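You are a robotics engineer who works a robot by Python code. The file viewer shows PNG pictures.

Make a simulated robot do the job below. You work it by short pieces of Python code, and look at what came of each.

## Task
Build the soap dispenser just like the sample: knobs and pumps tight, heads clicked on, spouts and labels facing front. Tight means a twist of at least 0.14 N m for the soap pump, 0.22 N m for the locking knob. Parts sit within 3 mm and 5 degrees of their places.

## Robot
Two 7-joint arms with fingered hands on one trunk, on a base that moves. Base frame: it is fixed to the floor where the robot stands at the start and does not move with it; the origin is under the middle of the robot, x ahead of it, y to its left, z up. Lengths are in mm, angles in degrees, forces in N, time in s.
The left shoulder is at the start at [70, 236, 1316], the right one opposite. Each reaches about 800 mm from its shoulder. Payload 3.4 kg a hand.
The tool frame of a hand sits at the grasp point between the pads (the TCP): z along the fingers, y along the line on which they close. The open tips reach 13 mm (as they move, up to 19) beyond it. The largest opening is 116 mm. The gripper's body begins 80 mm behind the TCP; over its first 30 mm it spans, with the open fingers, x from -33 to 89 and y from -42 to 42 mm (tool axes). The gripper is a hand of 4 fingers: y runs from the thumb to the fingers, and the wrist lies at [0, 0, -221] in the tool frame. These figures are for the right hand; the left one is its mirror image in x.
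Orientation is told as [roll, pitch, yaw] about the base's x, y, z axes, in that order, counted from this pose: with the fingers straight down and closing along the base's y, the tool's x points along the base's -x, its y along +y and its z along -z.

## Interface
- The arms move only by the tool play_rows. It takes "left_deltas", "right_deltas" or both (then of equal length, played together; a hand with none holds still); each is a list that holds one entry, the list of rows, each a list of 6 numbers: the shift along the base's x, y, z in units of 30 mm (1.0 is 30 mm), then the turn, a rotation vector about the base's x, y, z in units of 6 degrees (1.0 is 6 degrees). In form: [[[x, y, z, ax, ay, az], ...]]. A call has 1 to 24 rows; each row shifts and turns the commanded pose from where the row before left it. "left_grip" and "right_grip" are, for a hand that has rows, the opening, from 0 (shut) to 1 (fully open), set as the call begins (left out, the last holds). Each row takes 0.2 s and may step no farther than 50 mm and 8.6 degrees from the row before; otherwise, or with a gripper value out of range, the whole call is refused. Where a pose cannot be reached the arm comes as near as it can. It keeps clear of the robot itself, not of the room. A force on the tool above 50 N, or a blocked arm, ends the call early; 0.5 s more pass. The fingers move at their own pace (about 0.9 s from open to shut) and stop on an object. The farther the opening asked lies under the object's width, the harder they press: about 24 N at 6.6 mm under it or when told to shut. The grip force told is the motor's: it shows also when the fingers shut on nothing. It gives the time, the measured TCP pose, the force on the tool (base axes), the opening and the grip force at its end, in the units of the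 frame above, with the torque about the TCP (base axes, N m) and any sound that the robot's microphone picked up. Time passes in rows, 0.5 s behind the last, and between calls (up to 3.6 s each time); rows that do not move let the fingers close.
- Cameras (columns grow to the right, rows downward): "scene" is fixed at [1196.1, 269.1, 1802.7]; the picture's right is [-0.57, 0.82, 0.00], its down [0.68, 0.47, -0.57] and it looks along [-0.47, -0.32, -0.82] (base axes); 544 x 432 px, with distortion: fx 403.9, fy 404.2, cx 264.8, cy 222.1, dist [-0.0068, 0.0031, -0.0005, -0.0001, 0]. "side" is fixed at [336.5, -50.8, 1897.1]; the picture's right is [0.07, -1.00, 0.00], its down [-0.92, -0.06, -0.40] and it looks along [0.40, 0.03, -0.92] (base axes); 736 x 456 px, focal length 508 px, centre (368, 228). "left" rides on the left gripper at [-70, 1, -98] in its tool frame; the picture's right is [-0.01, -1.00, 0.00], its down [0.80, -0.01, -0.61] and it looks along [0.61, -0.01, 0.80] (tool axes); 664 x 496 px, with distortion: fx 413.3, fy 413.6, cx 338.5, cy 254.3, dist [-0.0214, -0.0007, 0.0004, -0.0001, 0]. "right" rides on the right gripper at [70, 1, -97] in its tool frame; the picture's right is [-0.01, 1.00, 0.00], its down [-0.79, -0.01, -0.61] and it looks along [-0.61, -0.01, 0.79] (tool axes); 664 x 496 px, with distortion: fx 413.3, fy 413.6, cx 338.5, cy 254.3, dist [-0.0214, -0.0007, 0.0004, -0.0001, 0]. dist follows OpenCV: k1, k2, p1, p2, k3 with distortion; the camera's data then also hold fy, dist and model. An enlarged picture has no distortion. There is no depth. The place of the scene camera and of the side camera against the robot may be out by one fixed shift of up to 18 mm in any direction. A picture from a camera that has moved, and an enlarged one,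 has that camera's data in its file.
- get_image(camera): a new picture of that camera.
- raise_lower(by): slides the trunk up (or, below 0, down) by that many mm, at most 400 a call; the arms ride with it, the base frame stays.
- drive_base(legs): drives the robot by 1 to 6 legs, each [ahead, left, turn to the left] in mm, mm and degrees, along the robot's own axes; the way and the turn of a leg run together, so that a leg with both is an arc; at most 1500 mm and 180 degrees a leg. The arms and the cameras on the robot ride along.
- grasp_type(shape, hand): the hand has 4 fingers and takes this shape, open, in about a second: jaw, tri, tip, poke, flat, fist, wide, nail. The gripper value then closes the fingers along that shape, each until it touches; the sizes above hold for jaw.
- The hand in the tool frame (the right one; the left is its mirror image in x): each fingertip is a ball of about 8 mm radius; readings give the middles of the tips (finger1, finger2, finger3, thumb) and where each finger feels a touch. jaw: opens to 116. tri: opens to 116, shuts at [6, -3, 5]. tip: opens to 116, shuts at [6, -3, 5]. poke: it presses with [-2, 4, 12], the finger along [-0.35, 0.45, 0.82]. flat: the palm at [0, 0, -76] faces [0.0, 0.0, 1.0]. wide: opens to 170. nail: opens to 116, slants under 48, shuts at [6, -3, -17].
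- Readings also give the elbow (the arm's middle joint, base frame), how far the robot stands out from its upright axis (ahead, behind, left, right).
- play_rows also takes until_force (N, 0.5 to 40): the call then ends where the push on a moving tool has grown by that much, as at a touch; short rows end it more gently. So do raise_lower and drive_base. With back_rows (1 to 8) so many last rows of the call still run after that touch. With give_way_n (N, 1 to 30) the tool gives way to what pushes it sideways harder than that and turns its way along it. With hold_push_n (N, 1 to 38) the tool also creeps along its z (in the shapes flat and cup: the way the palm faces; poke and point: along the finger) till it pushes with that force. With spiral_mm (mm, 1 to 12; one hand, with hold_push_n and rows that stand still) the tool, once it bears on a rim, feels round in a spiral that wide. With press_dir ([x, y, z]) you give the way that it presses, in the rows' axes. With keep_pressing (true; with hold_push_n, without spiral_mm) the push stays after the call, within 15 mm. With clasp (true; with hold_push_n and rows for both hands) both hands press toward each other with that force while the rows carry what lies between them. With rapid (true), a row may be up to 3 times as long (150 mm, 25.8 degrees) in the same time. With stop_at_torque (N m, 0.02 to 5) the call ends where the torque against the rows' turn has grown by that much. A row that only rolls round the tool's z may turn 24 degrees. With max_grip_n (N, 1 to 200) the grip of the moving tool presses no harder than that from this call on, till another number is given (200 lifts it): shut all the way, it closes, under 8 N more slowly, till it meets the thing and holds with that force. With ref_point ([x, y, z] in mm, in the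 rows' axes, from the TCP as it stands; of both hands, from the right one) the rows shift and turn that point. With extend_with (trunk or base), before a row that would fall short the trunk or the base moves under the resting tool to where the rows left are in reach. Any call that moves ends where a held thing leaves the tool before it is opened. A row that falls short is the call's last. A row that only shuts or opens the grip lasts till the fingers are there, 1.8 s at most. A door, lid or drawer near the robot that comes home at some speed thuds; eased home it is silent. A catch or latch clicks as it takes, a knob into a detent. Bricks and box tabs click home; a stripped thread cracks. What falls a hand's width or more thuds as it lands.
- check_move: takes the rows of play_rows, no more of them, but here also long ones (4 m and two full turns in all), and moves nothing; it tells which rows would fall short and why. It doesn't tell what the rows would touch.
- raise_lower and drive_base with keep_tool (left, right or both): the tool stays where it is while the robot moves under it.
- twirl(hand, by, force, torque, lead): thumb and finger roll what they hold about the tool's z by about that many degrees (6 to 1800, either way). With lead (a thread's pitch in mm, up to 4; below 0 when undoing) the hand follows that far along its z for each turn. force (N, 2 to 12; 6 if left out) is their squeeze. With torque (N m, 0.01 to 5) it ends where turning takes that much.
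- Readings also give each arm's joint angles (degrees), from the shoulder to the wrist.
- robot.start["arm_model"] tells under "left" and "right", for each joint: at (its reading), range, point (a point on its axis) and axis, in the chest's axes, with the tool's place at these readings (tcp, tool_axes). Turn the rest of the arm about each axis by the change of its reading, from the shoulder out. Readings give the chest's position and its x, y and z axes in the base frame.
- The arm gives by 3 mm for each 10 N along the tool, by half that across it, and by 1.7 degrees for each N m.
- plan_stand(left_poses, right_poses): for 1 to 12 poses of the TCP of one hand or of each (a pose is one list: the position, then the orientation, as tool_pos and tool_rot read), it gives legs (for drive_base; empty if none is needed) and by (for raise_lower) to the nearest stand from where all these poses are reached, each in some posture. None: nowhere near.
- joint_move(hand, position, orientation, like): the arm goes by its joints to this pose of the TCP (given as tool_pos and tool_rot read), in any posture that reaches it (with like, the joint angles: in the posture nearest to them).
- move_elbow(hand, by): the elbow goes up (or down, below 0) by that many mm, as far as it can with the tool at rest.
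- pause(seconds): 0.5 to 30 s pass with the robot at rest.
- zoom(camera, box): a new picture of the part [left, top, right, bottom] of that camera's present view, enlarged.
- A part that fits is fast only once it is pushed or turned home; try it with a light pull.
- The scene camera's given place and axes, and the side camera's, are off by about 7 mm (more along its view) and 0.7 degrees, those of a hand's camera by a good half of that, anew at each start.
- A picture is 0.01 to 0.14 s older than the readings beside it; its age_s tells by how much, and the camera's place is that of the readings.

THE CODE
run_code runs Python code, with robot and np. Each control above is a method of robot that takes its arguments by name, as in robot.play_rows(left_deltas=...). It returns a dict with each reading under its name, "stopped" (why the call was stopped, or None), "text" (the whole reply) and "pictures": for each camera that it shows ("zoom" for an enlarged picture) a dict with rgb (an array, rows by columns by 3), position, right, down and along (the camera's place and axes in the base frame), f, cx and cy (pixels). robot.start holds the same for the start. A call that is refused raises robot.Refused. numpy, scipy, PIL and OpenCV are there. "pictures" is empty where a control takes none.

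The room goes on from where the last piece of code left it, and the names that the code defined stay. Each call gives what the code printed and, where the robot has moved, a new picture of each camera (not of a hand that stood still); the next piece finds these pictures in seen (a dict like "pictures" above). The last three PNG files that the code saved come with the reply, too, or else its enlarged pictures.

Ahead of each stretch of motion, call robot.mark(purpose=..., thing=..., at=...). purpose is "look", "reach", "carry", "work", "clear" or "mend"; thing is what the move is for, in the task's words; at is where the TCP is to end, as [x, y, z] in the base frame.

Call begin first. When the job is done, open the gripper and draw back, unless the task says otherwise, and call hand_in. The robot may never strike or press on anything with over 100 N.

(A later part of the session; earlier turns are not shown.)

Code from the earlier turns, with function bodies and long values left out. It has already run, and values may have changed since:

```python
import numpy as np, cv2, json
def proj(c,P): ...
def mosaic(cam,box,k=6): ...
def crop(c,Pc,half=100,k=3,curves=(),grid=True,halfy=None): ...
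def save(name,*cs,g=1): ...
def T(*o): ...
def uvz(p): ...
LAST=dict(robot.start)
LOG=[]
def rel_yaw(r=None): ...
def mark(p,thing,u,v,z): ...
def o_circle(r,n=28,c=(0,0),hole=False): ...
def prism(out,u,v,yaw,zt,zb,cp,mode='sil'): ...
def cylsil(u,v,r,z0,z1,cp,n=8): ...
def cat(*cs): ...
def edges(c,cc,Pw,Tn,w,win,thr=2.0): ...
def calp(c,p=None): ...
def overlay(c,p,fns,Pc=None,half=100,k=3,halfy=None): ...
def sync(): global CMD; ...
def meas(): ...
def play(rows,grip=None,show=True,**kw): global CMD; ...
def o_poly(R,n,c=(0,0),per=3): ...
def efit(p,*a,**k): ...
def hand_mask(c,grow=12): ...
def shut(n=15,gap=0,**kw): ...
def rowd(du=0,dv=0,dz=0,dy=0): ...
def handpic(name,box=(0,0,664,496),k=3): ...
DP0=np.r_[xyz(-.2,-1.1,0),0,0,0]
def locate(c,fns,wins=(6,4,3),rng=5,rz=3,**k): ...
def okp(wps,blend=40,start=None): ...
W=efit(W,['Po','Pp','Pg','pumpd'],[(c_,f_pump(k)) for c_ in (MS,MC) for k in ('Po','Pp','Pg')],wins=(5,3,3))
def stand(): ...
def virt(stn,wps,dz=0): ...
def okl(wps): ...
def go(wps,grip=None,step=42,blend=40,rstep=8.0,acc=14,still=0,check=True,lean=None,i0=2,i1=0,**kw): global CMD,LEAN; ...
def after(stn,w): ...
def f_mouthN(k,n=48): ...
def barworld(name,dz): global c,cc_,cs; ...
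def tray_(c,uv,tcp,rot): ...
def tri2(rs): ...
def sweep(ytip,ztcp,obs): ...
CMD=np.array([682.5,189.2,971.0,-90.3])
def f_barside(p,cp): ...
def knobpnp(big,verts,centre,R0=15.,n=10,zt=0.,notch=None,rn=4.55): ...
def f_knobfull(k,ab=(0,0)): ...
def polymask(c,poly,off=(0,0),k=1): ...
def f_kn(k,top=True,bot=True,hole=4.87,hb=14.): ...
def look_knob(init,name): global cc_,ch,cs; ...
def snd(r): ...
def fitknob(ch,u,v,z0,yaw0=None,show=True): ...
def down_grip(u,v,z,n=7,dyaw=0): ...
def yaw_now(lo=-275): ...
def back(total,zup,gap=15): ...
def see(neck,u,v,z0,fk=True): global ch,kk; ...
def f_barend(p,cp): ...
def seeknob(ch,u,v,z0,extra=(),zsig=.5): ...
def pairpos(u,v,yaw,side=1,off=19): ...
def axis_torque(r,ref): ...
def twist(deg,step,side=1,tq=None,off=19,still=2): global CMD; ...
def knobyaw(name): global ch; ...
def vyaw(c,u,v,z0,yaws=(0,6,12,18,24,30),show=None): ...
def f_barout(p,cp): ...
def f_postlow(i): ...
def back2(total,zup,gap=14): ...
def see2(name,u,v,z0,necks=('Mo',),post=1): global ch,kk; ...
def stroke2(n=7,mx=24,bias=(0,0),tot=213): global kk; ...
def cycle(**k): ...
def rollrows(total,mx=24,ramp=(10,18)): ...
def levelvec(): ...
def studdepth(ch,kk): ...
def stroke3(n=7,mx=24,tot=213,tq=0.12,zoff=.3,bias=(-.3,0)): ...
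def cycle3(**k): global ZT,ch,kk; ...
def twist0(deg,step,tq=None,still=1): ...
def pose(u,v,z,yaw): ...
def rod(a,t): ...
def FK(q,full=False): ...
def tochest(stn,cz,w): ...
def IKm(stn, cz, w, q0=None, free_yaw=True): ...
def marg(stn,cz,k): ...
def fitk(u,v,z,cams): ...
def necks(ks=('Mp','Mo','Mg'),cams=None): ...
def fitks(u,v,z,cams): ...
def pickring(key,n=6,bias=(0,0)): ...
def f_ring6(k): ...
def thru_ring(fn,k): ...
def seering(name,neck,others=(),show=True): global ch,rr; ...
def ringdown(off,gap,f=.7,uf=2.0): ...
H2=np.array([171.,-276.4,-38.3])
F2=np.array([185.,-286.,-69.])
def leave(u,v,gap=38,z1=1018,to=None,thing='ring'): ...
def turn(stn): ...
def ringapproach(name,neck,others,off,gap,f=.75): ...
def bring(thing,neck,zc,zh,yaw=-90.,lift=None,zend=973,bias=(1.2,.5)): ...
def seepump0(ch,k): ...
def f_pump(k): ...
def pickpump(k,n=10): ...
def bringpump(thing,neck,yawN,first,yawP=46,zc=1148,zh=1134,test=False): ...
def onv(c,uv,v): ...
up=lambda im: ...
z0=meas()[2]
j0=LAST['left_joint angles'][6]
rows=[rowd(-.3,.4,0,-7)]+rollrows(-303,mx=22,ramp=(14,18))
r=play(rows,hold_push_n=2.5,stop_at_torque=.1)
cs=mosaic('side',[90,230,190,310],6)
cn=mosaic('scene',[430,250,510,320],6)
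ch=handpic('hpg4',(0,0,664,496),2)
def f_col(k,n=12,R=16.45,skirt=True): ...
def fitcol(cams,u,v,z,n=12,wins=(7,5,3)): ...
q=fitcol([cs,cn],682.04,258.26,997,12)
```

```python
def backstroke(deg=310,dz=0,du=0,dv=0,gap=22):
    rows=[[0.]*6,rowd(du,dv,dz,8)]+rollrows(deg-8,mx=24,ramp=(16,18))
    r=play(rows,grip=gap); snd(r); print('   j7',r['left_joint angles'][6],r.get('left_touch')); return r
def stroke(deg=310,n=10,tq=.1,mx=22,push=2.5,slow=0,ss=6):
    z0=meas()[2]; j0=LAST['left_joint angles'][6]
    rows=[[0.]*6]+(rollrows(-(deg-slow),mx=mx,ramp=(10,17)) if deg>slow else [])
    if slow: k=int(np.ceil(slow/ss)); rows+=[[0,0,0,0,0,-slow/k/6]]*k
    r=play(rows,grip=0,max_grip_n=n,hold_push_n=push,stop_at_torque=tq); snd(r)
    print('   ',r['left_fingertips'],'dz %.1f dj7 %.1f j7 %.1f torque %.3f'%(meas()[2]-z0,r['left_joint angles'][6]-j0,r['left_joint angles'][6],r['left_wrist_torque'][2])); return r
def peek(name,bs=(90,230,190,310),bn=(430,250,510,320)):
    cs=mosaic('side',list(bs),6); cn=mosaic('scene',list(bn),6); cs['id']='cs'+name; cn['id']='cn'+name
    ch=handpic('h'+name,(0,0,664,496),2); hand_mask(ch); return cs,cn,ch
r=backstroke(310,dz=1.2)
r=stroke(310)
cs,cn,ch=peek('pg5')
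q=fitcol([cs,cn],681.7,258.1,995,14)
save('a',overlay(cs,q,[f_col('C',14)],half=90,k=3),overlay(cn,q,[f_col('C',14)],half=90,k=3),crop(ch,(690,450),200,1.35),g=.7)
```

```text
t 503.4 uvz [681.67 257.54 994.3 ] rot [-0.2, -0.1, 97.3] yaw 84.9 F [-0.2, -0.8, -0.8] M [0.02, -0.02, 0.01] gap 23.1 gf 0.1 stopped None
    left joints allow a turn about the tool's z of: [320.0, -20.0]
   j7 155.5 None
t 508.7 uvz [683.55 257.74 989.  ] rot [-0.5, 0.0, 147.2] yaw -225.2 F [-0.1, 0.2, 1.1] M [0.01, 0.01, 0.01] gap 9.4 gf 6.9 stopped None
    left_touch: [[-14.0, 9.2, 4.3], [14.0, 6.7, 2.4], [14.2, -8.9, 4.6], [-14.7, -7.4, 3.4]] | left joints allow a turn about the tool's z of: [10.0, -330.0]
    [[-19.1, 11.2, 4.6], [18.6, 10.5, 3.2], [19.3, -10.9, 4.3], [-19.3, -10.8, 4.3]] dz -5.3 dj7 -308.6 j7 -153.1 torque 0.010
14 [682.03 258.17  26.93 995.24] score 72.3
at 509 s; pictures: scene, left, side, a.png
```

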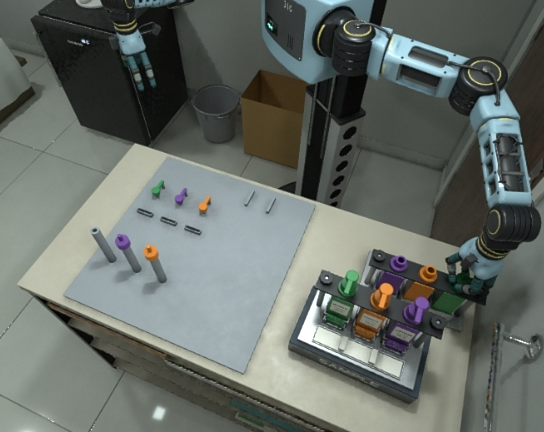

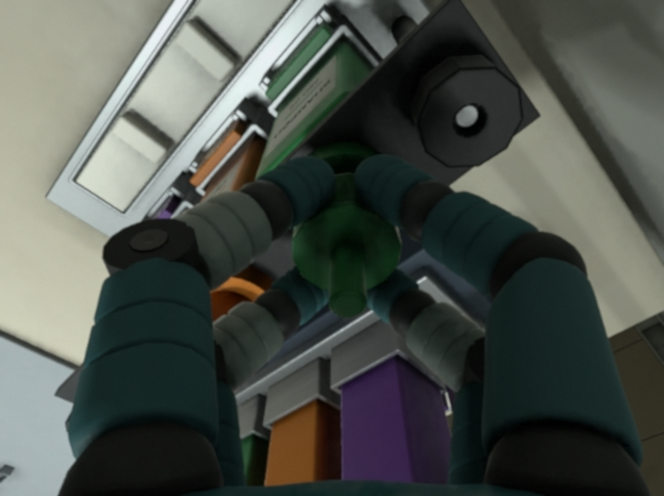

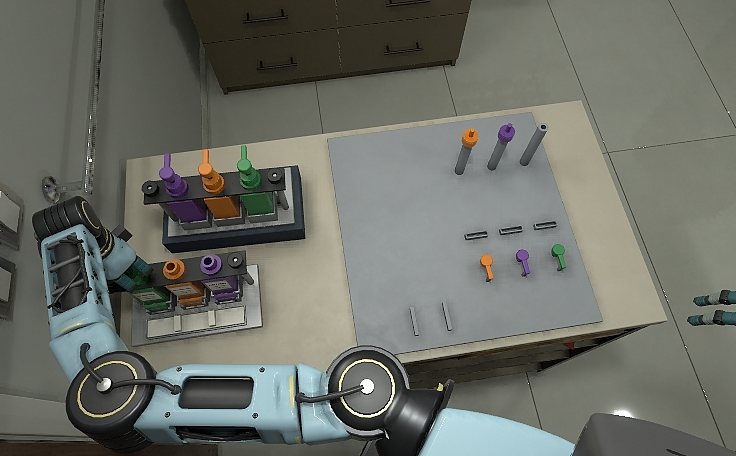

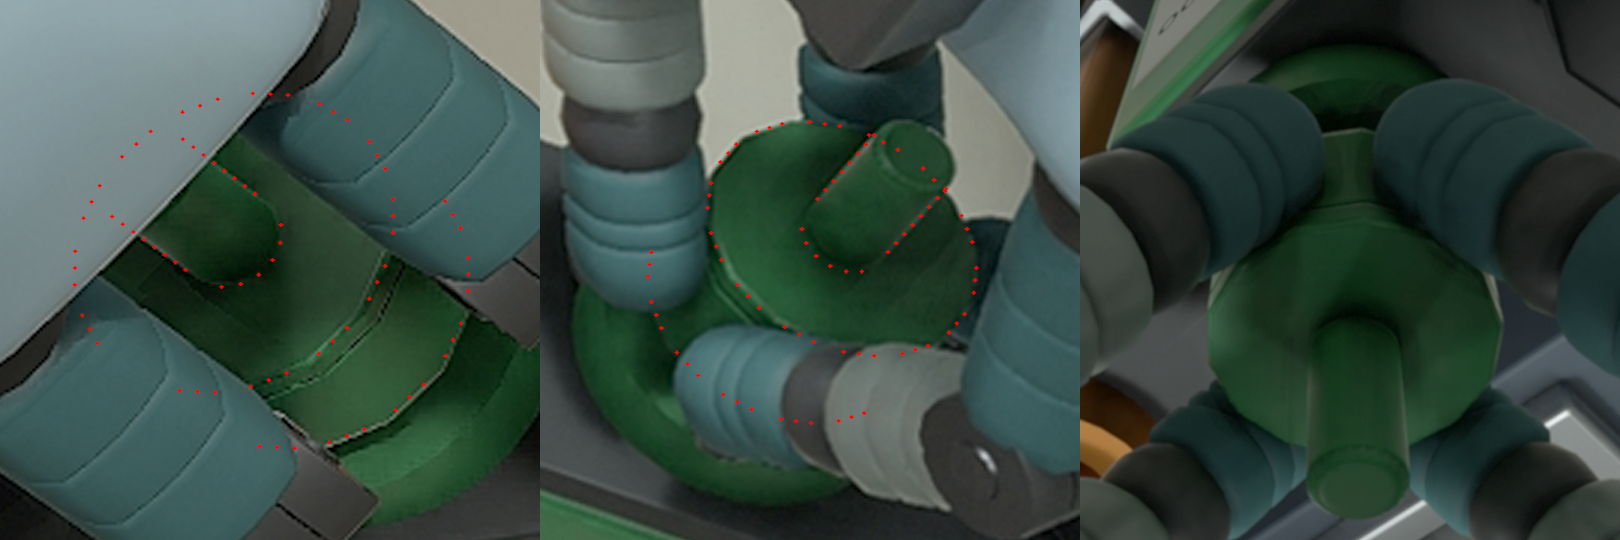

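```python
def stroke(deg=310,n=10,tq=.1,mx=22,push=2.,slow=0,ss=6):
    z0=meas()[2]; j0=LAST['left_joint angles'][6]
    if n: shut(n)
    rows=(rollrows(-(deg-slow),mx=mx,ramp=(10,17)) if deg>slow else [])
    if slow: k=int(np.ceil(slow/ss)); rows+=[[0,0,0,0,0,-slow/k/6]]*k
    r=play(rows,hold_push_n=push,stop_at_torque=tq); snd(r)
    print('   ',r['left_fingertips'],'dz %.1f dj7 %.1f j7 %.1f torque %.3f'%(meas()[2]-z0,r['left_joint angles'][6]-j0,r['left_joint angles'][6],r['left_wrist_torque'][2])); return r
r=backstroke(315,dz=4.2)
r=stroke(320)
cs,cn,ch=peek('pg6')
q=fitcol([cs,cn],682,258.1,992.7,14)
save('a',overlay(cs,q,[f_col('C',14)],half=90,k=3),overlay(cn,q,[f_col('C',14)],half=90,k=3),crop(ch,(690,450),200,1.35),g=.7)
```

```text
t 513.1 uvz [682.23 258.24 993.8 ] rot [-0.3, 0.2, 102.2] yaw 89.8 F [0.0, -0.5, 1.5] M [0.0, 0.01, -0.02] gap 22.7 gf 0.0 stopped None
    left joints allow a turn about the tool's z of: [330.0, -10.0]
   j7 158.7 None
t 514.3 uvz [683.34 257.69 991.  ] rot [-0.2, 0.2, 102.1] yaw 89.7 F [0.5, -0.7, -0.2] M [0.03, -0.01, 0.02] gap 11.7 gf 6.2 stopped None
    left_mean force: [0.32, -0.23, 0.0] | left_touch: [[-13.6, 9.0, 3.3], [13.3, 7.9, 2.2], [14.2, -7.7, 2.9], [-14.6, -8.8, 4.2]] | left joints allow a turn about the tool's z of: [330.0, -10.0]
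    tips [[-19.0, 13.0, 4.2], [18.8, 10.3, 3.6], [18.0, -10.3, 4.4], [-19.4, -13.2, 3.9]]
t 518.2 uvz [683.31 258.51 989.5 ] rot [0.0, -0.1, 142.2] yaw -230.2 F [0.9, -0.3, 0.8] M [-0.01, -0.06, 0.06] gap 11.3 gf 6.9 stopped None
    left_touch: [[-15.7, 9.5, 4.0], [13.2, 6.5, 2.9], [13.1, -7.8, 2.8], [-15.4, -9.1, 3.7]] | left joints allow a turn about the tool's z of: [10.0, -350.0]
    [[-19.0, 13.0, 4.2], [18.9, 8.6, 3.1], [18.4, -9.2, 3.3], [-18.5, -12.1, 4.6]] dz -4.3 dj7 -317.3 j7 -158.6 torque 0.060
14 [681.17 258.8   12.63 992.44] score 64.0
at 518 s; pictures: scene, left, side, a.png
```

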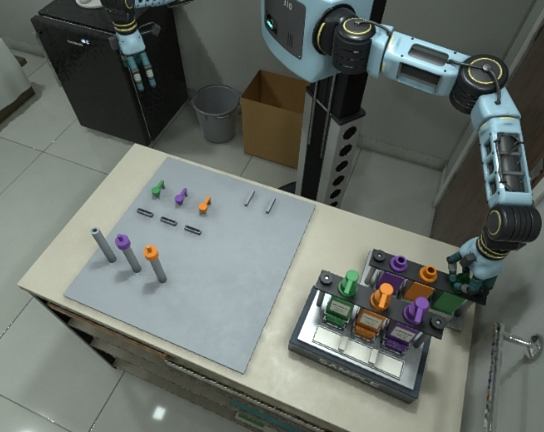

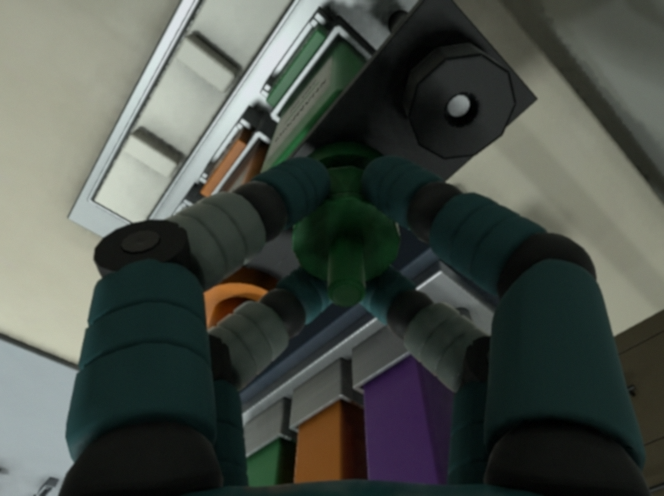

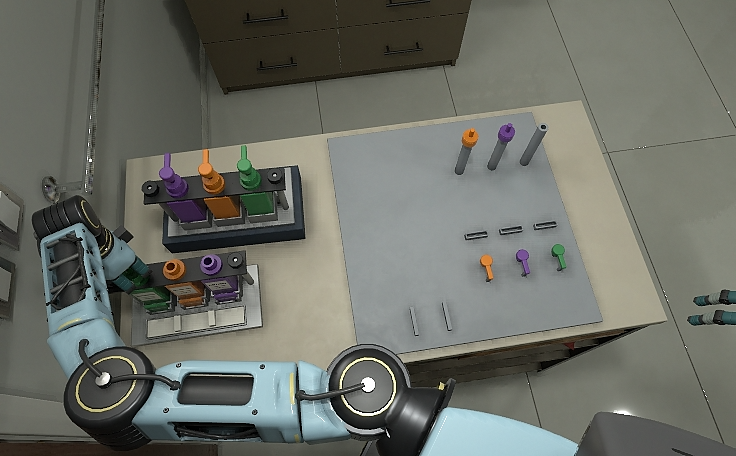

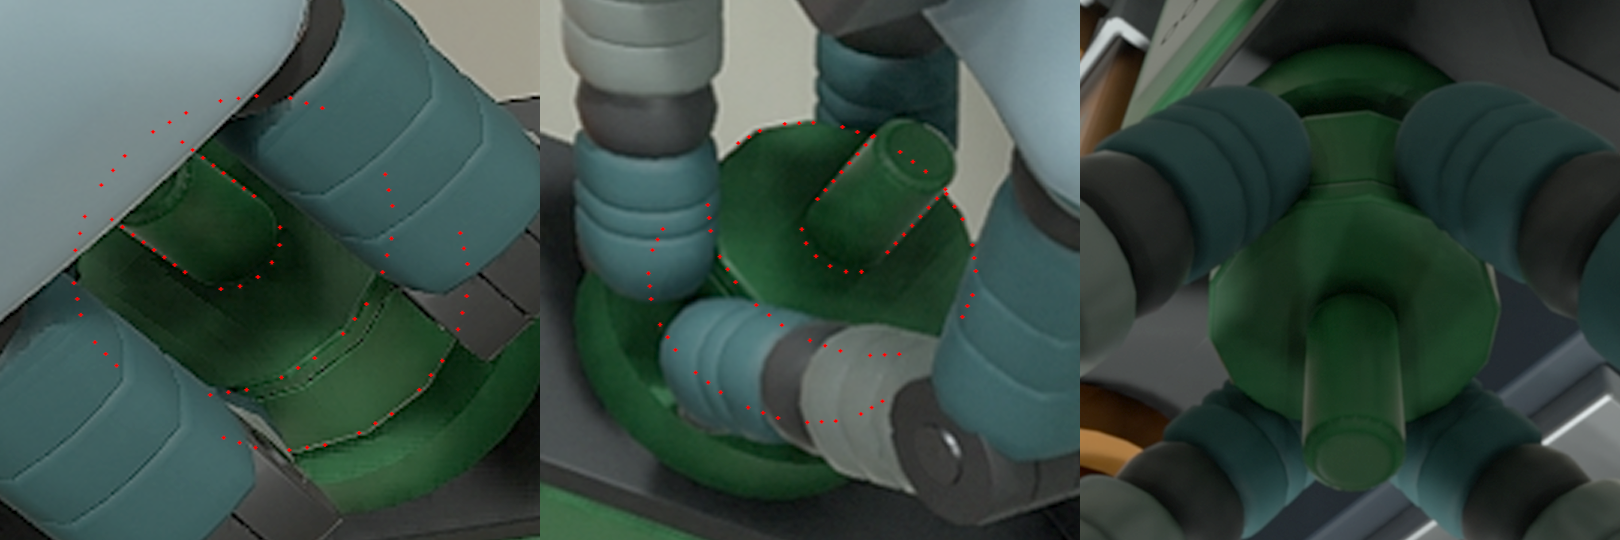

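```python
ss=mosaic('side',[140,140,290,235],6); sn=mosaic('scene',[315,260,450,350],6); ss['id']='ss'; sn['id']='sn'
save('a',ss,sn,g=.8)
```

```text
at 518 s; pictures: a.png
```

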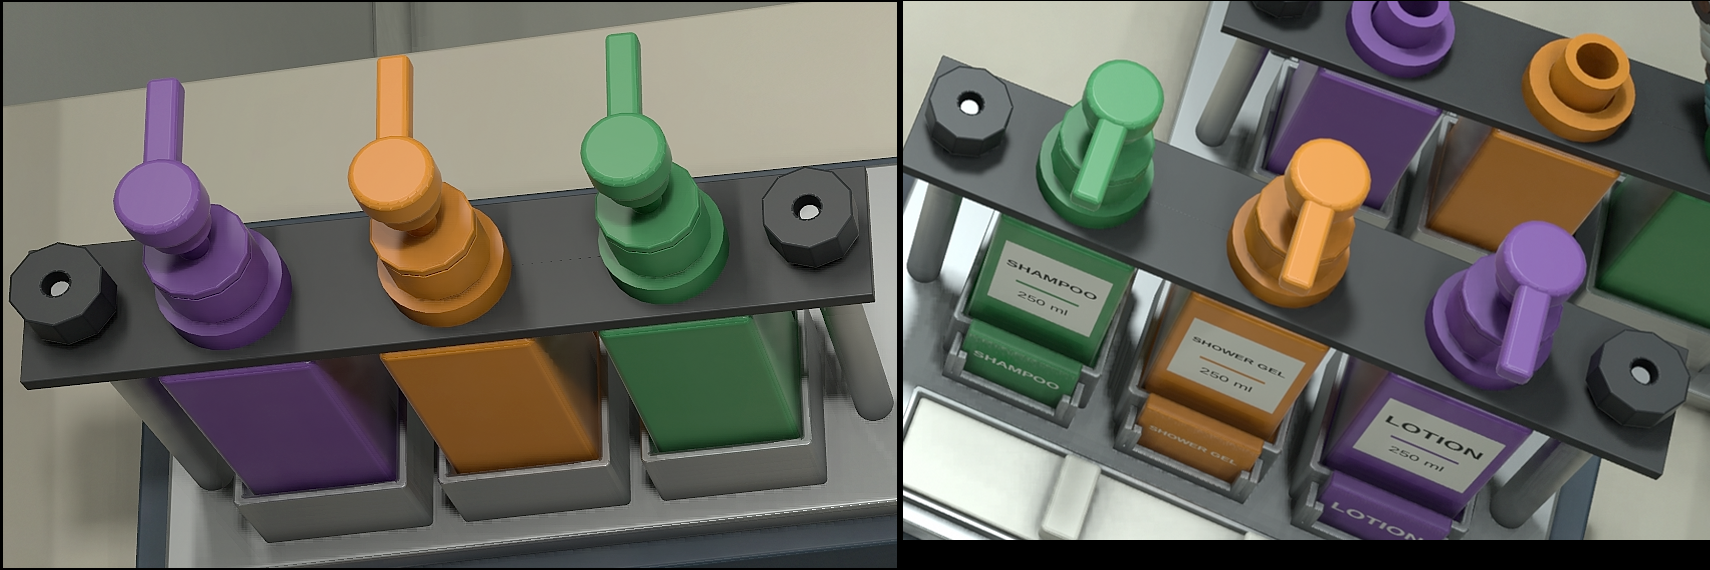

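```python
print(W['ringd'])
hp={'p':((162,199),(1542-900,262)),'o':((394,176),(1331-900,177)),'g':((625,151),(1122-900,97))}
SM={}
for k,(a,b) in hp.items():
    P,e=T((ss,a),(sn,b)); h=uvz(P); print(k,'head top',h,e)
    def f_rs(p,cp):
        u,v,z=p['R']; ro,ri,hh=p['ringd']; return cat(prism(o_circle(ro,60),u,v,0,z,z-hh,cp,'near'),prism(o_circle(ro,60),u,v,0,z,z-hh,cp,'bot'))
    def f_cs(p,cp):
        u,v,_=p['R']; y,z,y2,zb=p['Cc']; return cat(prism(o_poly(16.45,14,per=3),u,v,y,z-.4,z-19.5,cp,'near'),prism(o_poly(16.45,12,per=3),u,v,y2,z,zb,cp,'bot'))
    def f_ht(p,cp):
        u,v,_=p['R']; R_,z=p['Ht']; return prism(o_circle(R_,40),u,v,0,z,z-5,cp,'far')
    p=dict(W); p['R']=np.array([h[0],h[1],h[2]-55.3]); p['Ht']=np.array([13,h[2]-1.])
    q=efit(p,['R'],[(c,f_rs) for c in (ss,sn)],wins=(9,6,4,3),thr=1,verbose=True)
    q=efit(q,['Ht'],[(c,f_ht) for c in (ss,sn)],wins=(9,6,4,3),thr=1,verbose=True)
    q['Cc']=np.array([0,q['R'][2]+20,0,q['R'][2]+.5]); 
    SM[k]=q; print(q['R'],q['Ht'])
ims=[]
for k in 'go':
    q=SM[k]
    for c in (ss,sn): ims.append(overlay(c,q,[f_rs,f_cs,f_ht],half=85,halfy=125,k=2.8))
save('a',*ims,g=.8)
```

```text
[19.95 12.55  9.8 ]
p head top [ 826.8   161.6  1081.07] [0.6, 0.6]
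fit [(50, 0.14), (46, 0.35)]
fit [(19, 0.29), (20, 0.65)]
[ 826.45  161.77 1030.07] [  12.9  1083.84]
o head top [ 823.7    92.09 1081.56] [0.8, 0.8]
fit [(50, 0.2), (48, 0.2)]
fit [(19, 0.26), (20, 0.3)]
[ 823.88   91.88 1029.99] [  12.89 1083.82]
g head top [ 821.61   21.66 1081.67] [0.1, 0.1]
fit [(50, 0.19), (46, 0.21)]
fit [(19, 0.24), (20, 0.4)]
[ 821.27   21.9  1030.  ] [  12.91 1083.8 ]
at 518 s; pictures: a.png
```

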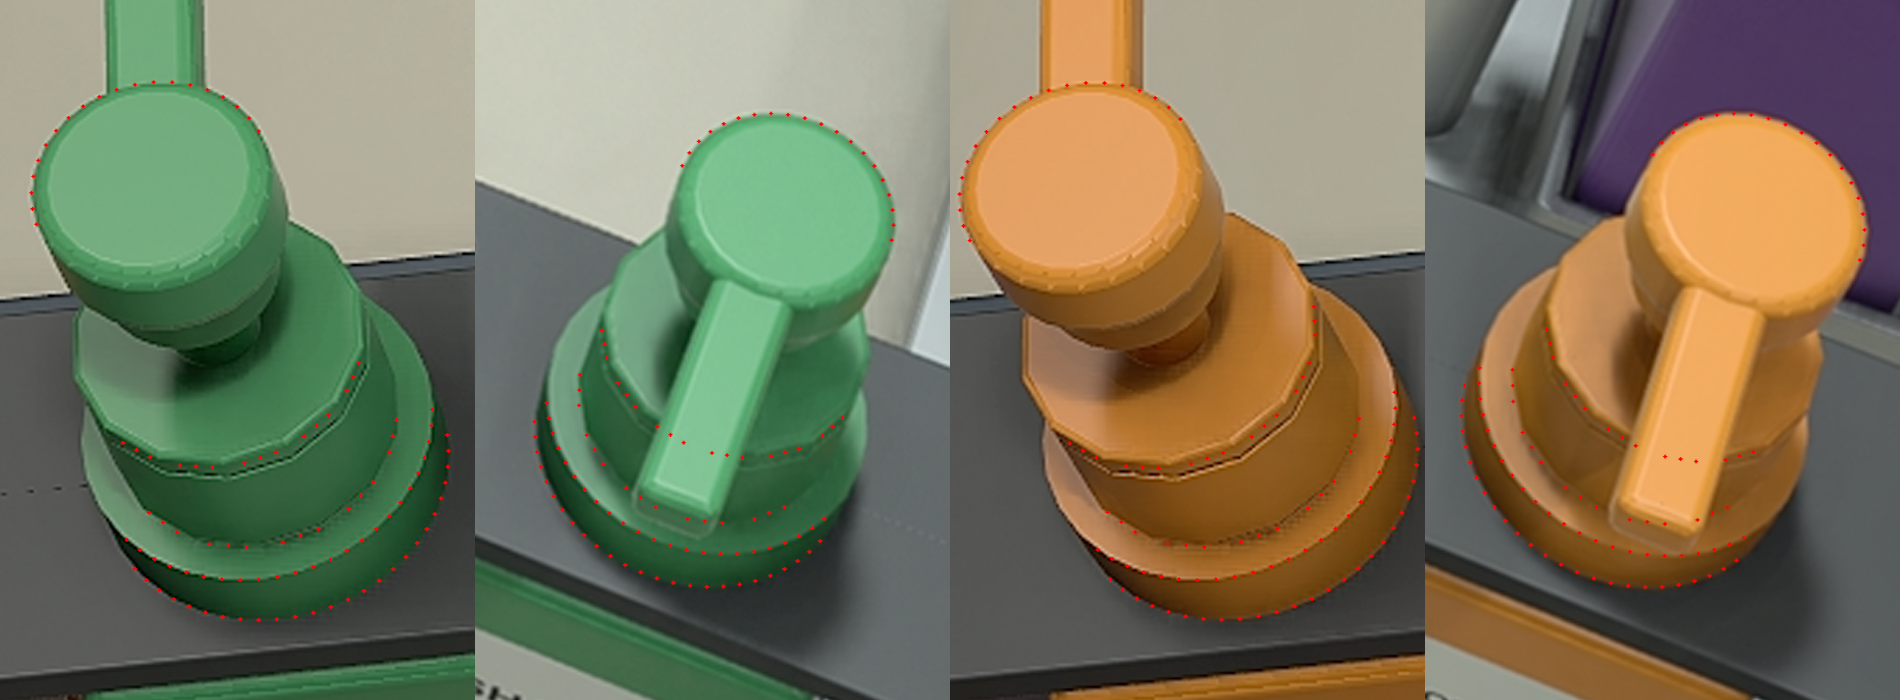

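```python
r=backstroke(320,dz=1.5,du=-.6)
r=stroke(315,n=12,tq=.11,slow=115,ss=9)
cs,cn,ch=peek('pg7')
q=fitcol([cs,cn],682,258.1,990.3,14)
save('a',overlay(cs,q,[f_col('C',14)],half=90,k=3),overlay(cn,q,[f_col('C',14)],half=90,k=3),crop(ch,(690,450),200,1.35),g=.7)
```

```text
t 522.8 uvz [682.38 258.   990.1 ] rot [-0.3, 0.0, 102.4] yaw -270.0 F [0.2, -1.1, 0.1] M [0.03, -0.02, 0.03] gap 20.0 gf 0.0 stopped None
    left joints allow a turn about the tool's z of: [330.0, -30.0]
   j7 157.3 None
t 523.6 uvz [682.19 258.04 990.2 ] rot [-0.2, -0.1, 102.3] yaw 89.9 F [0.3, -1.0, 0.2] M [-0.01, 0.03, 0.01] gap 12.0 gf 6.0 stopped None
    left_mean force: [0.51, -0.29, 0.26] | left_touch: [[-13.2, 10.3, 4.8], [12.2, 8.2, 3.2], [12.6, -8.9, 3.9], [-14.3, -10.3, 3.3]] | left joints allow a turn about the tool's z of: [330.0, -30.0]
    tips [[-19.6, 13.6, 5.5], [19.2, 12.3, 5.3], [19.0, -11.9, 6.0], [-19.3, -14.9, 3.4]]
t 526.3 uvz [682.74 258.23 986.4 ] rot [-0.1, 0.2, -65.8] yaw -78.2 F [0.8, 4.0, -0.4] M [-0.07, -0.09, -0.18] gap 8.1 gf 12.1 stopped stopped in row 11 (left hand): the torque grew by the amount asked; the commanded pose is now the measured one
    left_touch: [[-14.9, 8.9, 4.0], [13.5, 3.3, 2.9], [13.6, -4.5, 3.8], [-15.3, -6.7, 1.7]] | left joints allow a turn about the tool's z of: [160.0, -200.0] | stopped in row 11 (left hand): the torque grew by the amount asked; the commanded pose is now the measured one
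    [[-19.1, 12.2, 4.2], [19.2, 3.6, 1.9], [19.1, -4.2, 2.2], [-19.6, -8.4, 1.8]] dz -3.7 dj7 -164.8 j7 -7.5 torque -0.180
14 [681.75 257.34  -4.41 991.5 ] score 50.8
at 526 s; pictures: scene, left, side, a.png
```

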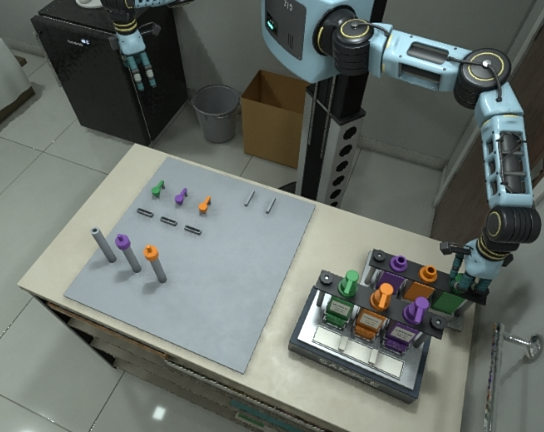

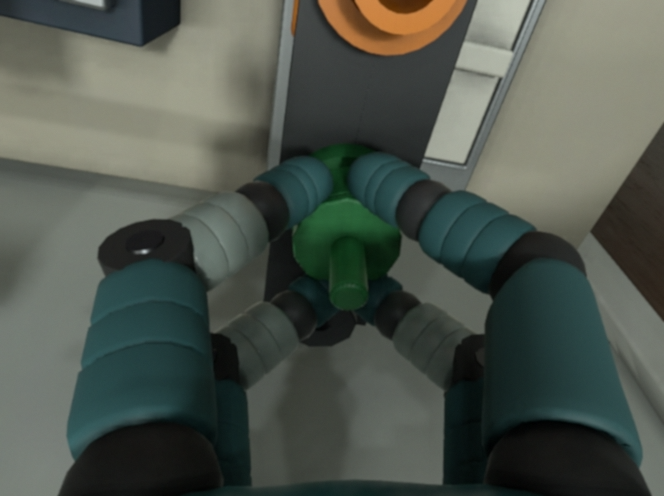

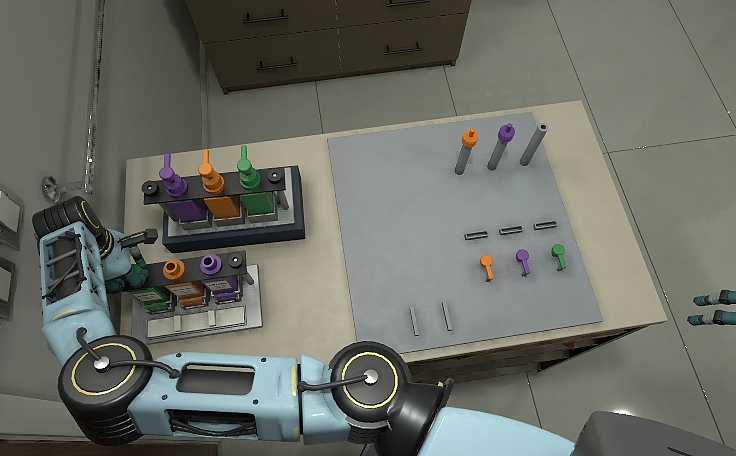

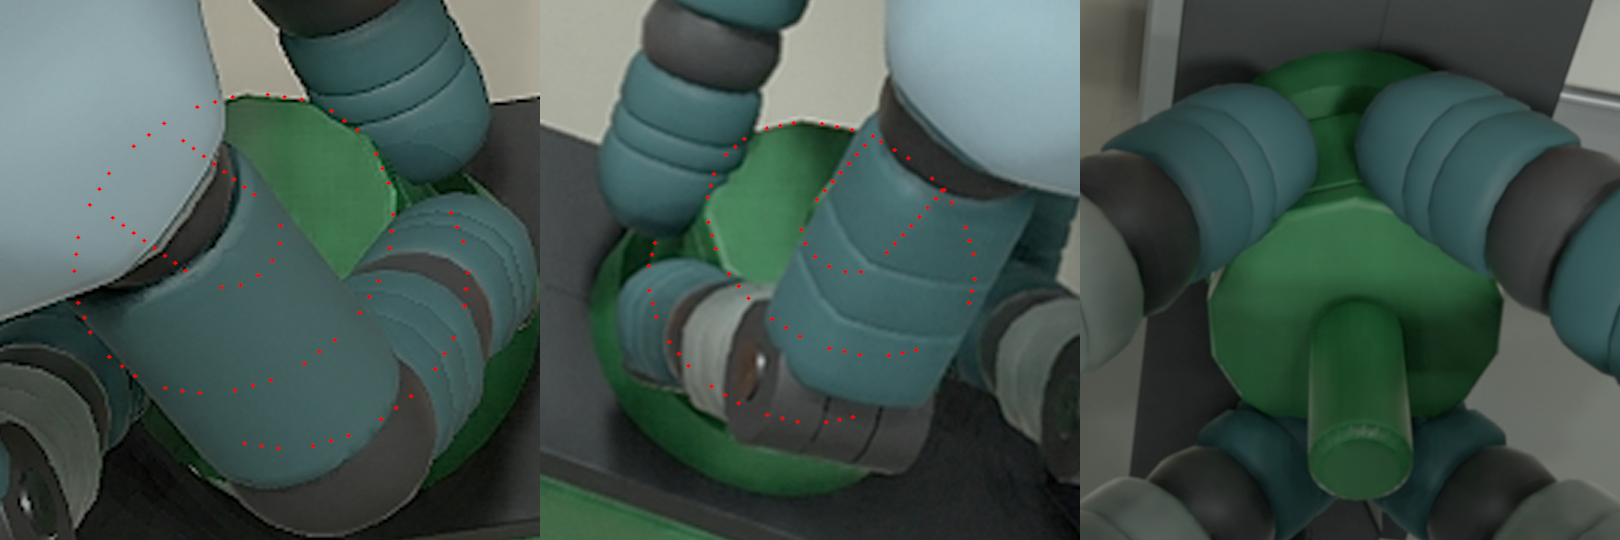

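```python
for s in LOG:
    try:
        if abs(s['left_wrist_torque'][2])>.1: print(s.get('time',s.get('t')),np.round(uvz(np.array(s['left_tool_pos'])),1),s['left_wrist_torque'],s['left_force'] if 'left_force' in s else '',s['left_joint angles'][6],s.get('left_grip_force'))
    except Exception as e: pass
print(LAST.keys())
print(LAST['text'])
```

```text
101.3 [609.8 183.4 851.9] [-0.01, -0.01, 0.18]  -112.7 None
289.9 [688.7  51.8 975.9] [0.01, 0.04, 0.21]  30.1 None
298.4 [688.8  51.7 975.9] [-0.03, 0.03, 0.23]  30.1 None
299.1 [688.8  51.7 975.9] [-0.03, -0.02, 0.23]  30.1 None
299.6 [688.8  51.7 975.9] [0.02, 0.01, 0.21]  30.1 None
302.4 [688.8  51.7 975.9] [-0.01, 0.04, 0.23]  30.1 None
311.6 [688.9  50.8 975.8] [0.02, -0.01, 0.3]  25.8 None
397.6 [682.9 309.2 976.4] [-0.03, 0.12, 0.12]  54.6 None
399.2 [683.3 309.  976.3] [0.0, 0.1, 0.24]  39.2 None
400.2 [683.9 309.5 977. ] [-0.06, 0.1, 0.27]  32.6 None
400.7 [683.9 309.5 977. ] [-0.04, 0.08, 0.25]  32.5 None
401.7 [684.1 309.3 977.1] [-0.01, 0.07, 0.34]  26.3 None
526.3 [682.7 258.2 986.4] [-0.07, -0.09, -0.18]  -7.5 None
dict_keys(['stopped', 'text', 'time', 'left_tool_pos', 'left_tool_rot', 'left_contact_force', 'left_wrist_torque', 'left_finger_gap', 'left_grasp_force', 'left_shape', 'left_fingertips', 'left_joint angles', 'left_elbow', 'right_tool_pos', 'right_tool_rot', 'right_contact_force', 'right_wrist_torque', 'right_finger_gap', 'right_grasp_force', 'right_shape', 'right_fingertips', 'right_joint angles', 'right_elbow', 'trunk travel left (down, up)', 'robot x, y, heading', 'stands out', 'chest position', 'chest axes', 'pictures', 'arm_model', "left joints allow a turn about the tool's z of", 'left_mean force', 'left_touch', 'right_mean force', 'stopped in row 3 (left hand)', 'stopped in row 5 (left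 hand)', 'stopped in row 4 (left hand)', 'stopped in row 6 (left hand)', 'stopped in row 8 (left hand)', 'the left tool went since the first touch', 'stopped in row 9 (left hand)', 'stopped in row 14 (left hand)', 'stopped in row 11 (left hand)', 'stopped in row 18 (left hand)', 'stopped in row 7 (left hand)', 'stopped in row 15 (left hand)'])
time: 526.3
left_tool_pos: [611.5, 398.6, 986.4]
left_tool_rot: [-0.1, 0.2, -65.8]
left_contact_force: [0.8, 4.0, -0.4]
left_wrist_torque: [-0.07, -0.09, -0.18]
left_finger_gap: 8.1
left_grasp_force: 12.1
left_shape: jaw
left_fingertips: [[-19.1, 12.2, 4.2], [19.2, 3.6, 1.9], [19.1, -4.2, 2.2], [-19.6, -8.4, 1.8]]
left_touch: [[-14.9, 8.9, 4.0], [13.5, 3.3, 2.9], [13.6, -4.5, 3.8], [-15.3, -6.7, 1.7]]
left_joint angles: [77.9, 125.1, -103.8, 71.0, 104.8, -70.1, -7.5]
left_elbow: [378.1, 221.6, 1305.4]
right_tool_pos: [550.5, -645.7, 1067.2]
right_tool_rot: [-0.1, 0.2, -25.9]
right_contact_force: [0.2, -0.8, -0.2]
right_wrist_torque: [0.0, -0.01, 0.0]
right_finger_gap: 116.0
right_grasp_force: 0.0
right_shape: jaw
right_fingertips: [[18.7, 66.7, 5.0], [-18.9, 66.6, 4.7], [-18.5, -65.9, 4.9], [19.1, -65.5, 5.8]]
right_joint angles: [54.4, 45.1, -44.4, 104.5, 69.4, -112.7, -44.7]
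right_elbow: [271.8, -716.5, 1181.5]
left joints allow a turn about the tool's z of: [160.0, -200.0]
trunk travel left (down, up): [-791.0, 149.0]
robot x, y, heading: [230.2, -234.4, -25.9]
stands out: [521.0, 263.0, 793.0, 490.0]
chest position: [230.4, -231.9, 1284.4]
chest axes: [[0.8997, -0.4365, -0.0011], [0.4365, 0.8997, -0.0023], [0.002, 0.0015, 1.0]]
stopped in row 11 (left hand): the torque grew by the amount asked; the commanded pose is now the measured one
at 526 s; pictures: none, as the robot has not moved
```

```python
ch=handpic('hpg8',(200,100,480,380),4); hand_mask(ch,grow=4)
def f_cap(p,cp):
    u,v,yaw,z=p['C'][:4]; return cat(prism(o_poly(16.45,14,per=4),u,v,yaw,z-.5,z-4,cp,'top'),cylsil(u,v,4.95,z+3,z+19,cp,8),prism(o_circle(4.95,16),u,v,0,z,z-1,cp,'near'))
def capfit(ch,u,v,z,show=True):
    ch['dp']=DP0.copy(); best=None
    for y0 in np.arange(0,360/14,360/14/5):
        p=dict(W); p['C']=np.array([u,v,y0,z]); 
        q=efit(p,['C'],[(ch,f_cap)],wins=(24,14,8,4),thr=1,verbose=False,prior=lambda p:[(p['C'][[0,1,3]]-[u,v,z])/1.5])
        cc=calp(ch,q); P3=f_cap(q,cc['position']); t,nn,ok=edges(ch,cc,*P3,4,1); e=np.abs(np.einsum('ij,ij->i',proj(cc,P3[0])-t,nn)); sc=np.sum((ok>0)*np.exp(-e*e/3))
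        if best is None or sc>best[0]: best=(sc,q)
    q=best[1]; print('cap',q['C'],'yaw mod',q['C'][2]%(360/14),'score',round(best[0],1)); return q
q=capfit(ch,682.4,257.8,991)
cs,cn,_=peek('pg8')
save('a',overlay(ch,q,[f_cap],half=330,k=1.3),g=.8); save('b',cs,cn,g=.7)
```

```text
cap [682.3  257.15  25.77 990.73] yaw mod 0.05511490421579879 score 21.7
at 526 s; pictures: a.png, b.png
```

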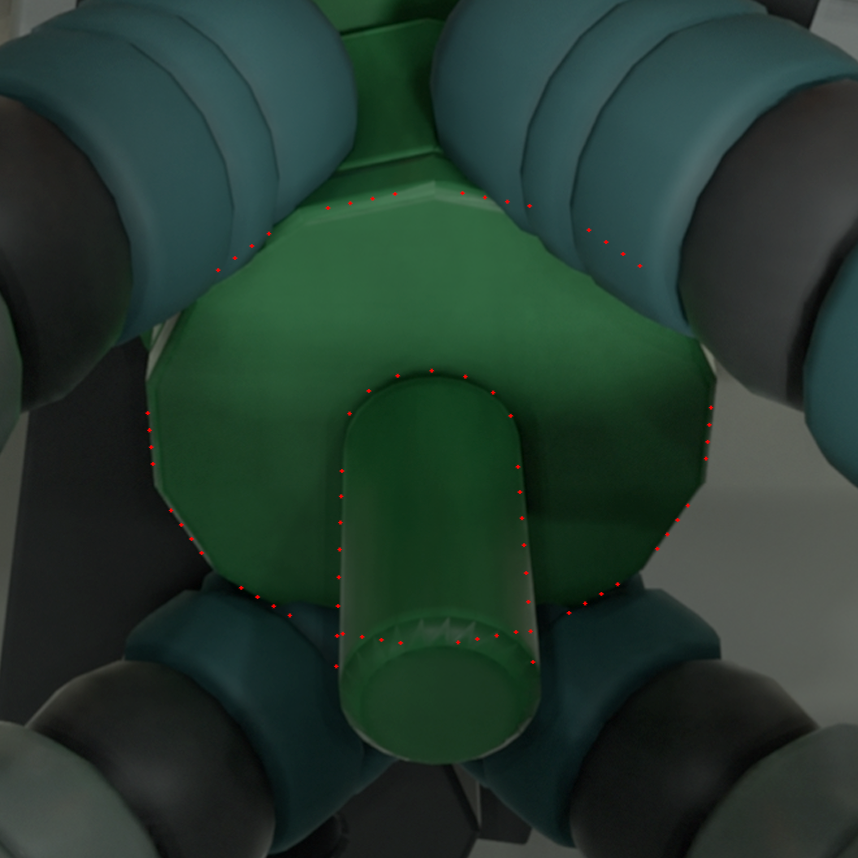

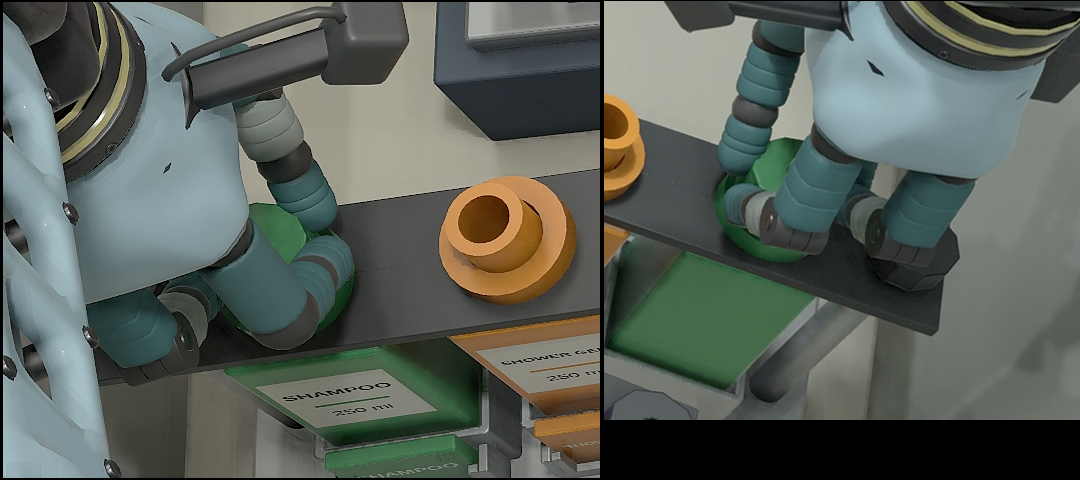

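```python
r=twist0(-36,3,tq=.31,still=2)
ch=handpic('hpg9',(200,100,480,380),4); hand_mask(ch,grow=4); q=capfit(ch,682.4,257.8,990.7)
save('a',overlay(ch,q,[f_cap],half=330,k=1.3),g=.8)
```

```text
t 527.7 uvz [682.73 258.64 986.3 ] rot [0.0, 0.1, -75.1] yaw -87.5 F [2.6, 2.6, 0.0] M [0.09, -0.15, 0.23] gap 7.5 gf 12.0 stopped stopped in row 5 (left hand): the torque grew by the amount asked; the commanded pose is now the measured one
    left_touch: [[-15.5, 8.9, 3.8], [13.6, 3.9, 5.5], [14.0, -4.2, 2.4], [-16.7, -6.3, 1.1]] | left joints allow a turn about the tool's z of: [150.0, -210.0] | stopped in row 5 (left hand): the torque grew by the amount asked; the commanded pose is now the measured one
    turned -9.3  torque 0.230 [[-18.8, 12.8, 4.4], [18.9, 1.6, 0.9], [18.8, -5.1, 3.1], [-21.1, -7.0, 1.3]] [[-15.5, 8.9, 3.8], [13.6, 3.9, 5.5], [14.0, -4.2, 2.4], [-16.7, -6.3, 1.1]]
cap [680.91 257.51  22.64 991.04] yaw mod 22.640913637515 score 20.7
at 528 s; pictures: scene, left, side, a.png
```

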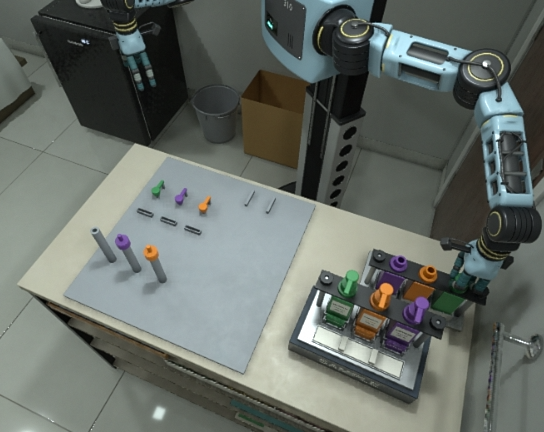

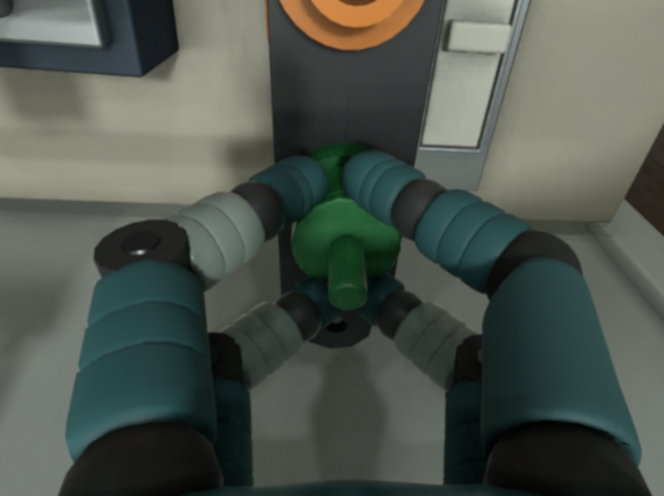

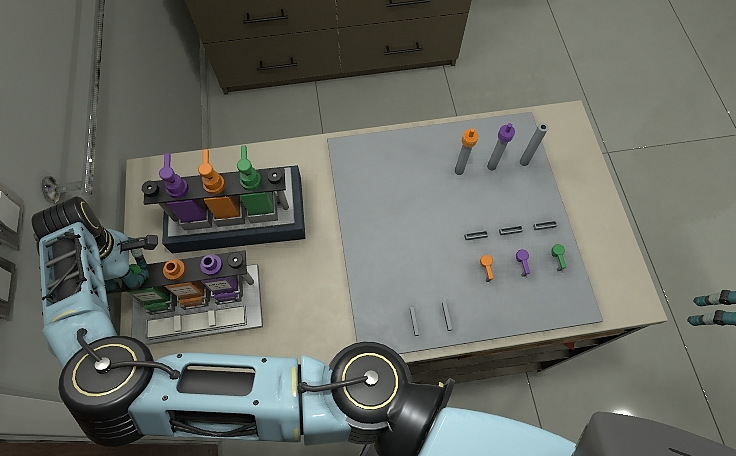

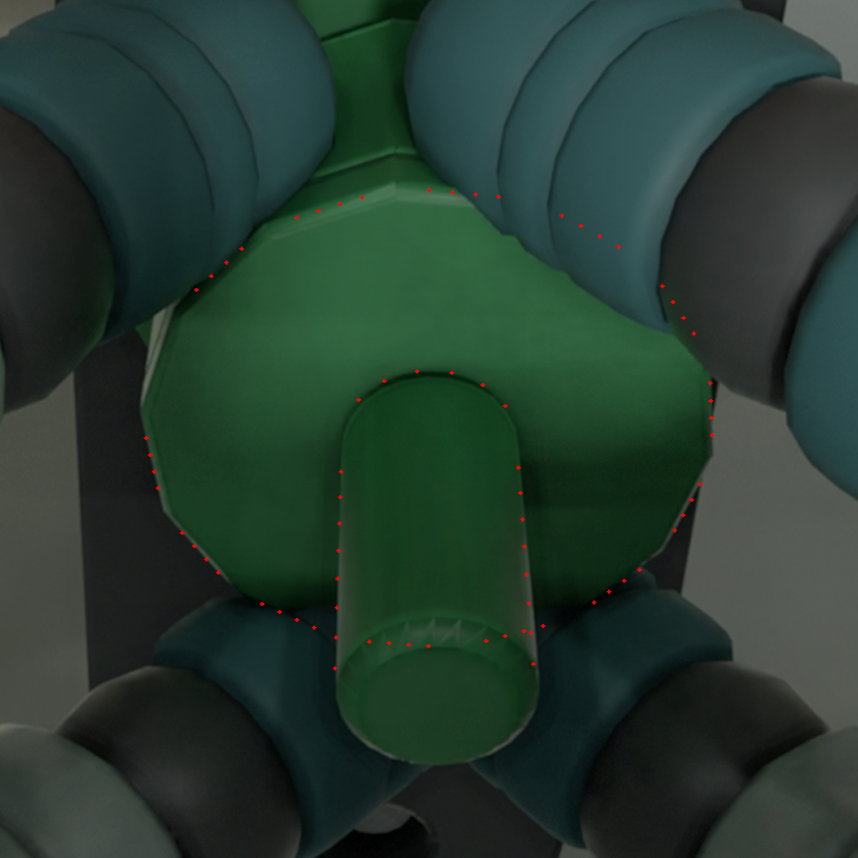

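```python
def fetchpump(k,thing,prev,neck,yawto=-35):
    u0,v0=W[neck][:2]
    mark('clear',prev,u0,v0,1045)
    r=play([[0.]*6],grip=38); snd(r); sync()
    u,v=W[k][:2]
    mark('reach',thing,u,v,977)
    r=go([(CMD[0],CMD[1],1050,CMD[3]),(692,30,1052,yawto)],blend=16); assert not r['stopped']
    r=turn(F2); assert not r['stopped']
    r=go([(u-22,v+40,1052,-42),(u,v,1040,-31),(u,v,1010,-31)],blend=14,still=1); assert not r['stopped']
    return r
print(F2,H2,after(F2,(692,30,1052,-35)))
u,v=W['Po'][:2]
sync()
print(okp([(CMD[0],CMD[1],1050,CMD[3]),(692,30,1052,-35)],blend=16))
print(okl([(CMD[0],CMD[1],1050,CMD[3]),(692,30,1052,-35)]+virt(F2,[(u-22,v+40,1052,-42),(u,v,1040,-31),(u,v,977,-31)])))
r=fetchpump('Po','orange soap pump','green soap pump','Mg')
ch=handpic('hpo0',(0,0,664,496),2); hand_mask(ch); q=seepump0(ch,'Po')
cs=mosaic('side',[95,245,270,345],6); cn=mosaic('scene',[360,238,500,325],6); cs['id']='cs10'; cn['id']='cn10'
save('a',overlay(ch,q,[f_pump('Po')],half=200,k=2),g=.8); save('b',cs,cn,g=.8)
```

```text
[ 185. -286.  -69.] [ 171.  -276.4  -38.3] [ 787.36 -285.2  1052.    -65.72]
every row is in reach
every row is in reach
t 528.9 uvz [682.53 259.61 987.8 ] rot [-0.3, 0.1, -75.4] yaw -87.8 F [-0.1, -0.4, 1.2] M [0.0, -0.03, -0.02] gap 39.3 gf 0.1 stopped None
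    left_mean force: [0.53, 1.08, 0.2] | left joints allow a turn about the tool's z of: [150.0, -210.0]
t 531.5 uvz [ 689.96   30.38 1049.7 ] rot [-0.2, 0.1, -22.4] yaw -34.8 F [-0.7, 0.3, -0.6] M [0.0, -0.01, -0.05] gap 39.0 gf 0.1 stopped None
    left joints allow a turn about the tool's z of: [250.0, -90.0]
    rows 10 meas-cmd [-2.04  0.38 -2.3   0.22] tilt [-0.2  0.1]
t 533.6 uvz [ 786.24 -287.96 1049.5 ] rot [-0.2, 0.4, -53.5] yaw -65.9 F [0.0, -0.5, 0.5] M [0.01, -0.02, 0.0] gap 39.0 gf 0.0 stopped None
stand [ 187.35 -285.5   -69.48] TCP [ 786.24 -287.96 1049.5   -65.88] chest z 1275.8
t 535.6 uvz [ 885.13 -436.82 1011.9 ] rot [-0.1, 0.4, -18.5] yaw -30.9 F [-0.1, 0.5, 0.3] M [-0.01, 0.01, -0.02] gap 39.0 gf 0.1 stopped None
    left joints allow a turn about the tool's z of: [280.0, -50.0]
    rows 9 meas-cmd [ 1.65 -0.23  1.9   0.12] tilt [-0.1  0.4]
Po [ 883.47 -436.6     0.51] TCP [ 883.22 -437.23 1011.98  -30.97]
at 536 s; pictures: scene, right, left, side, a.png, b.png
```

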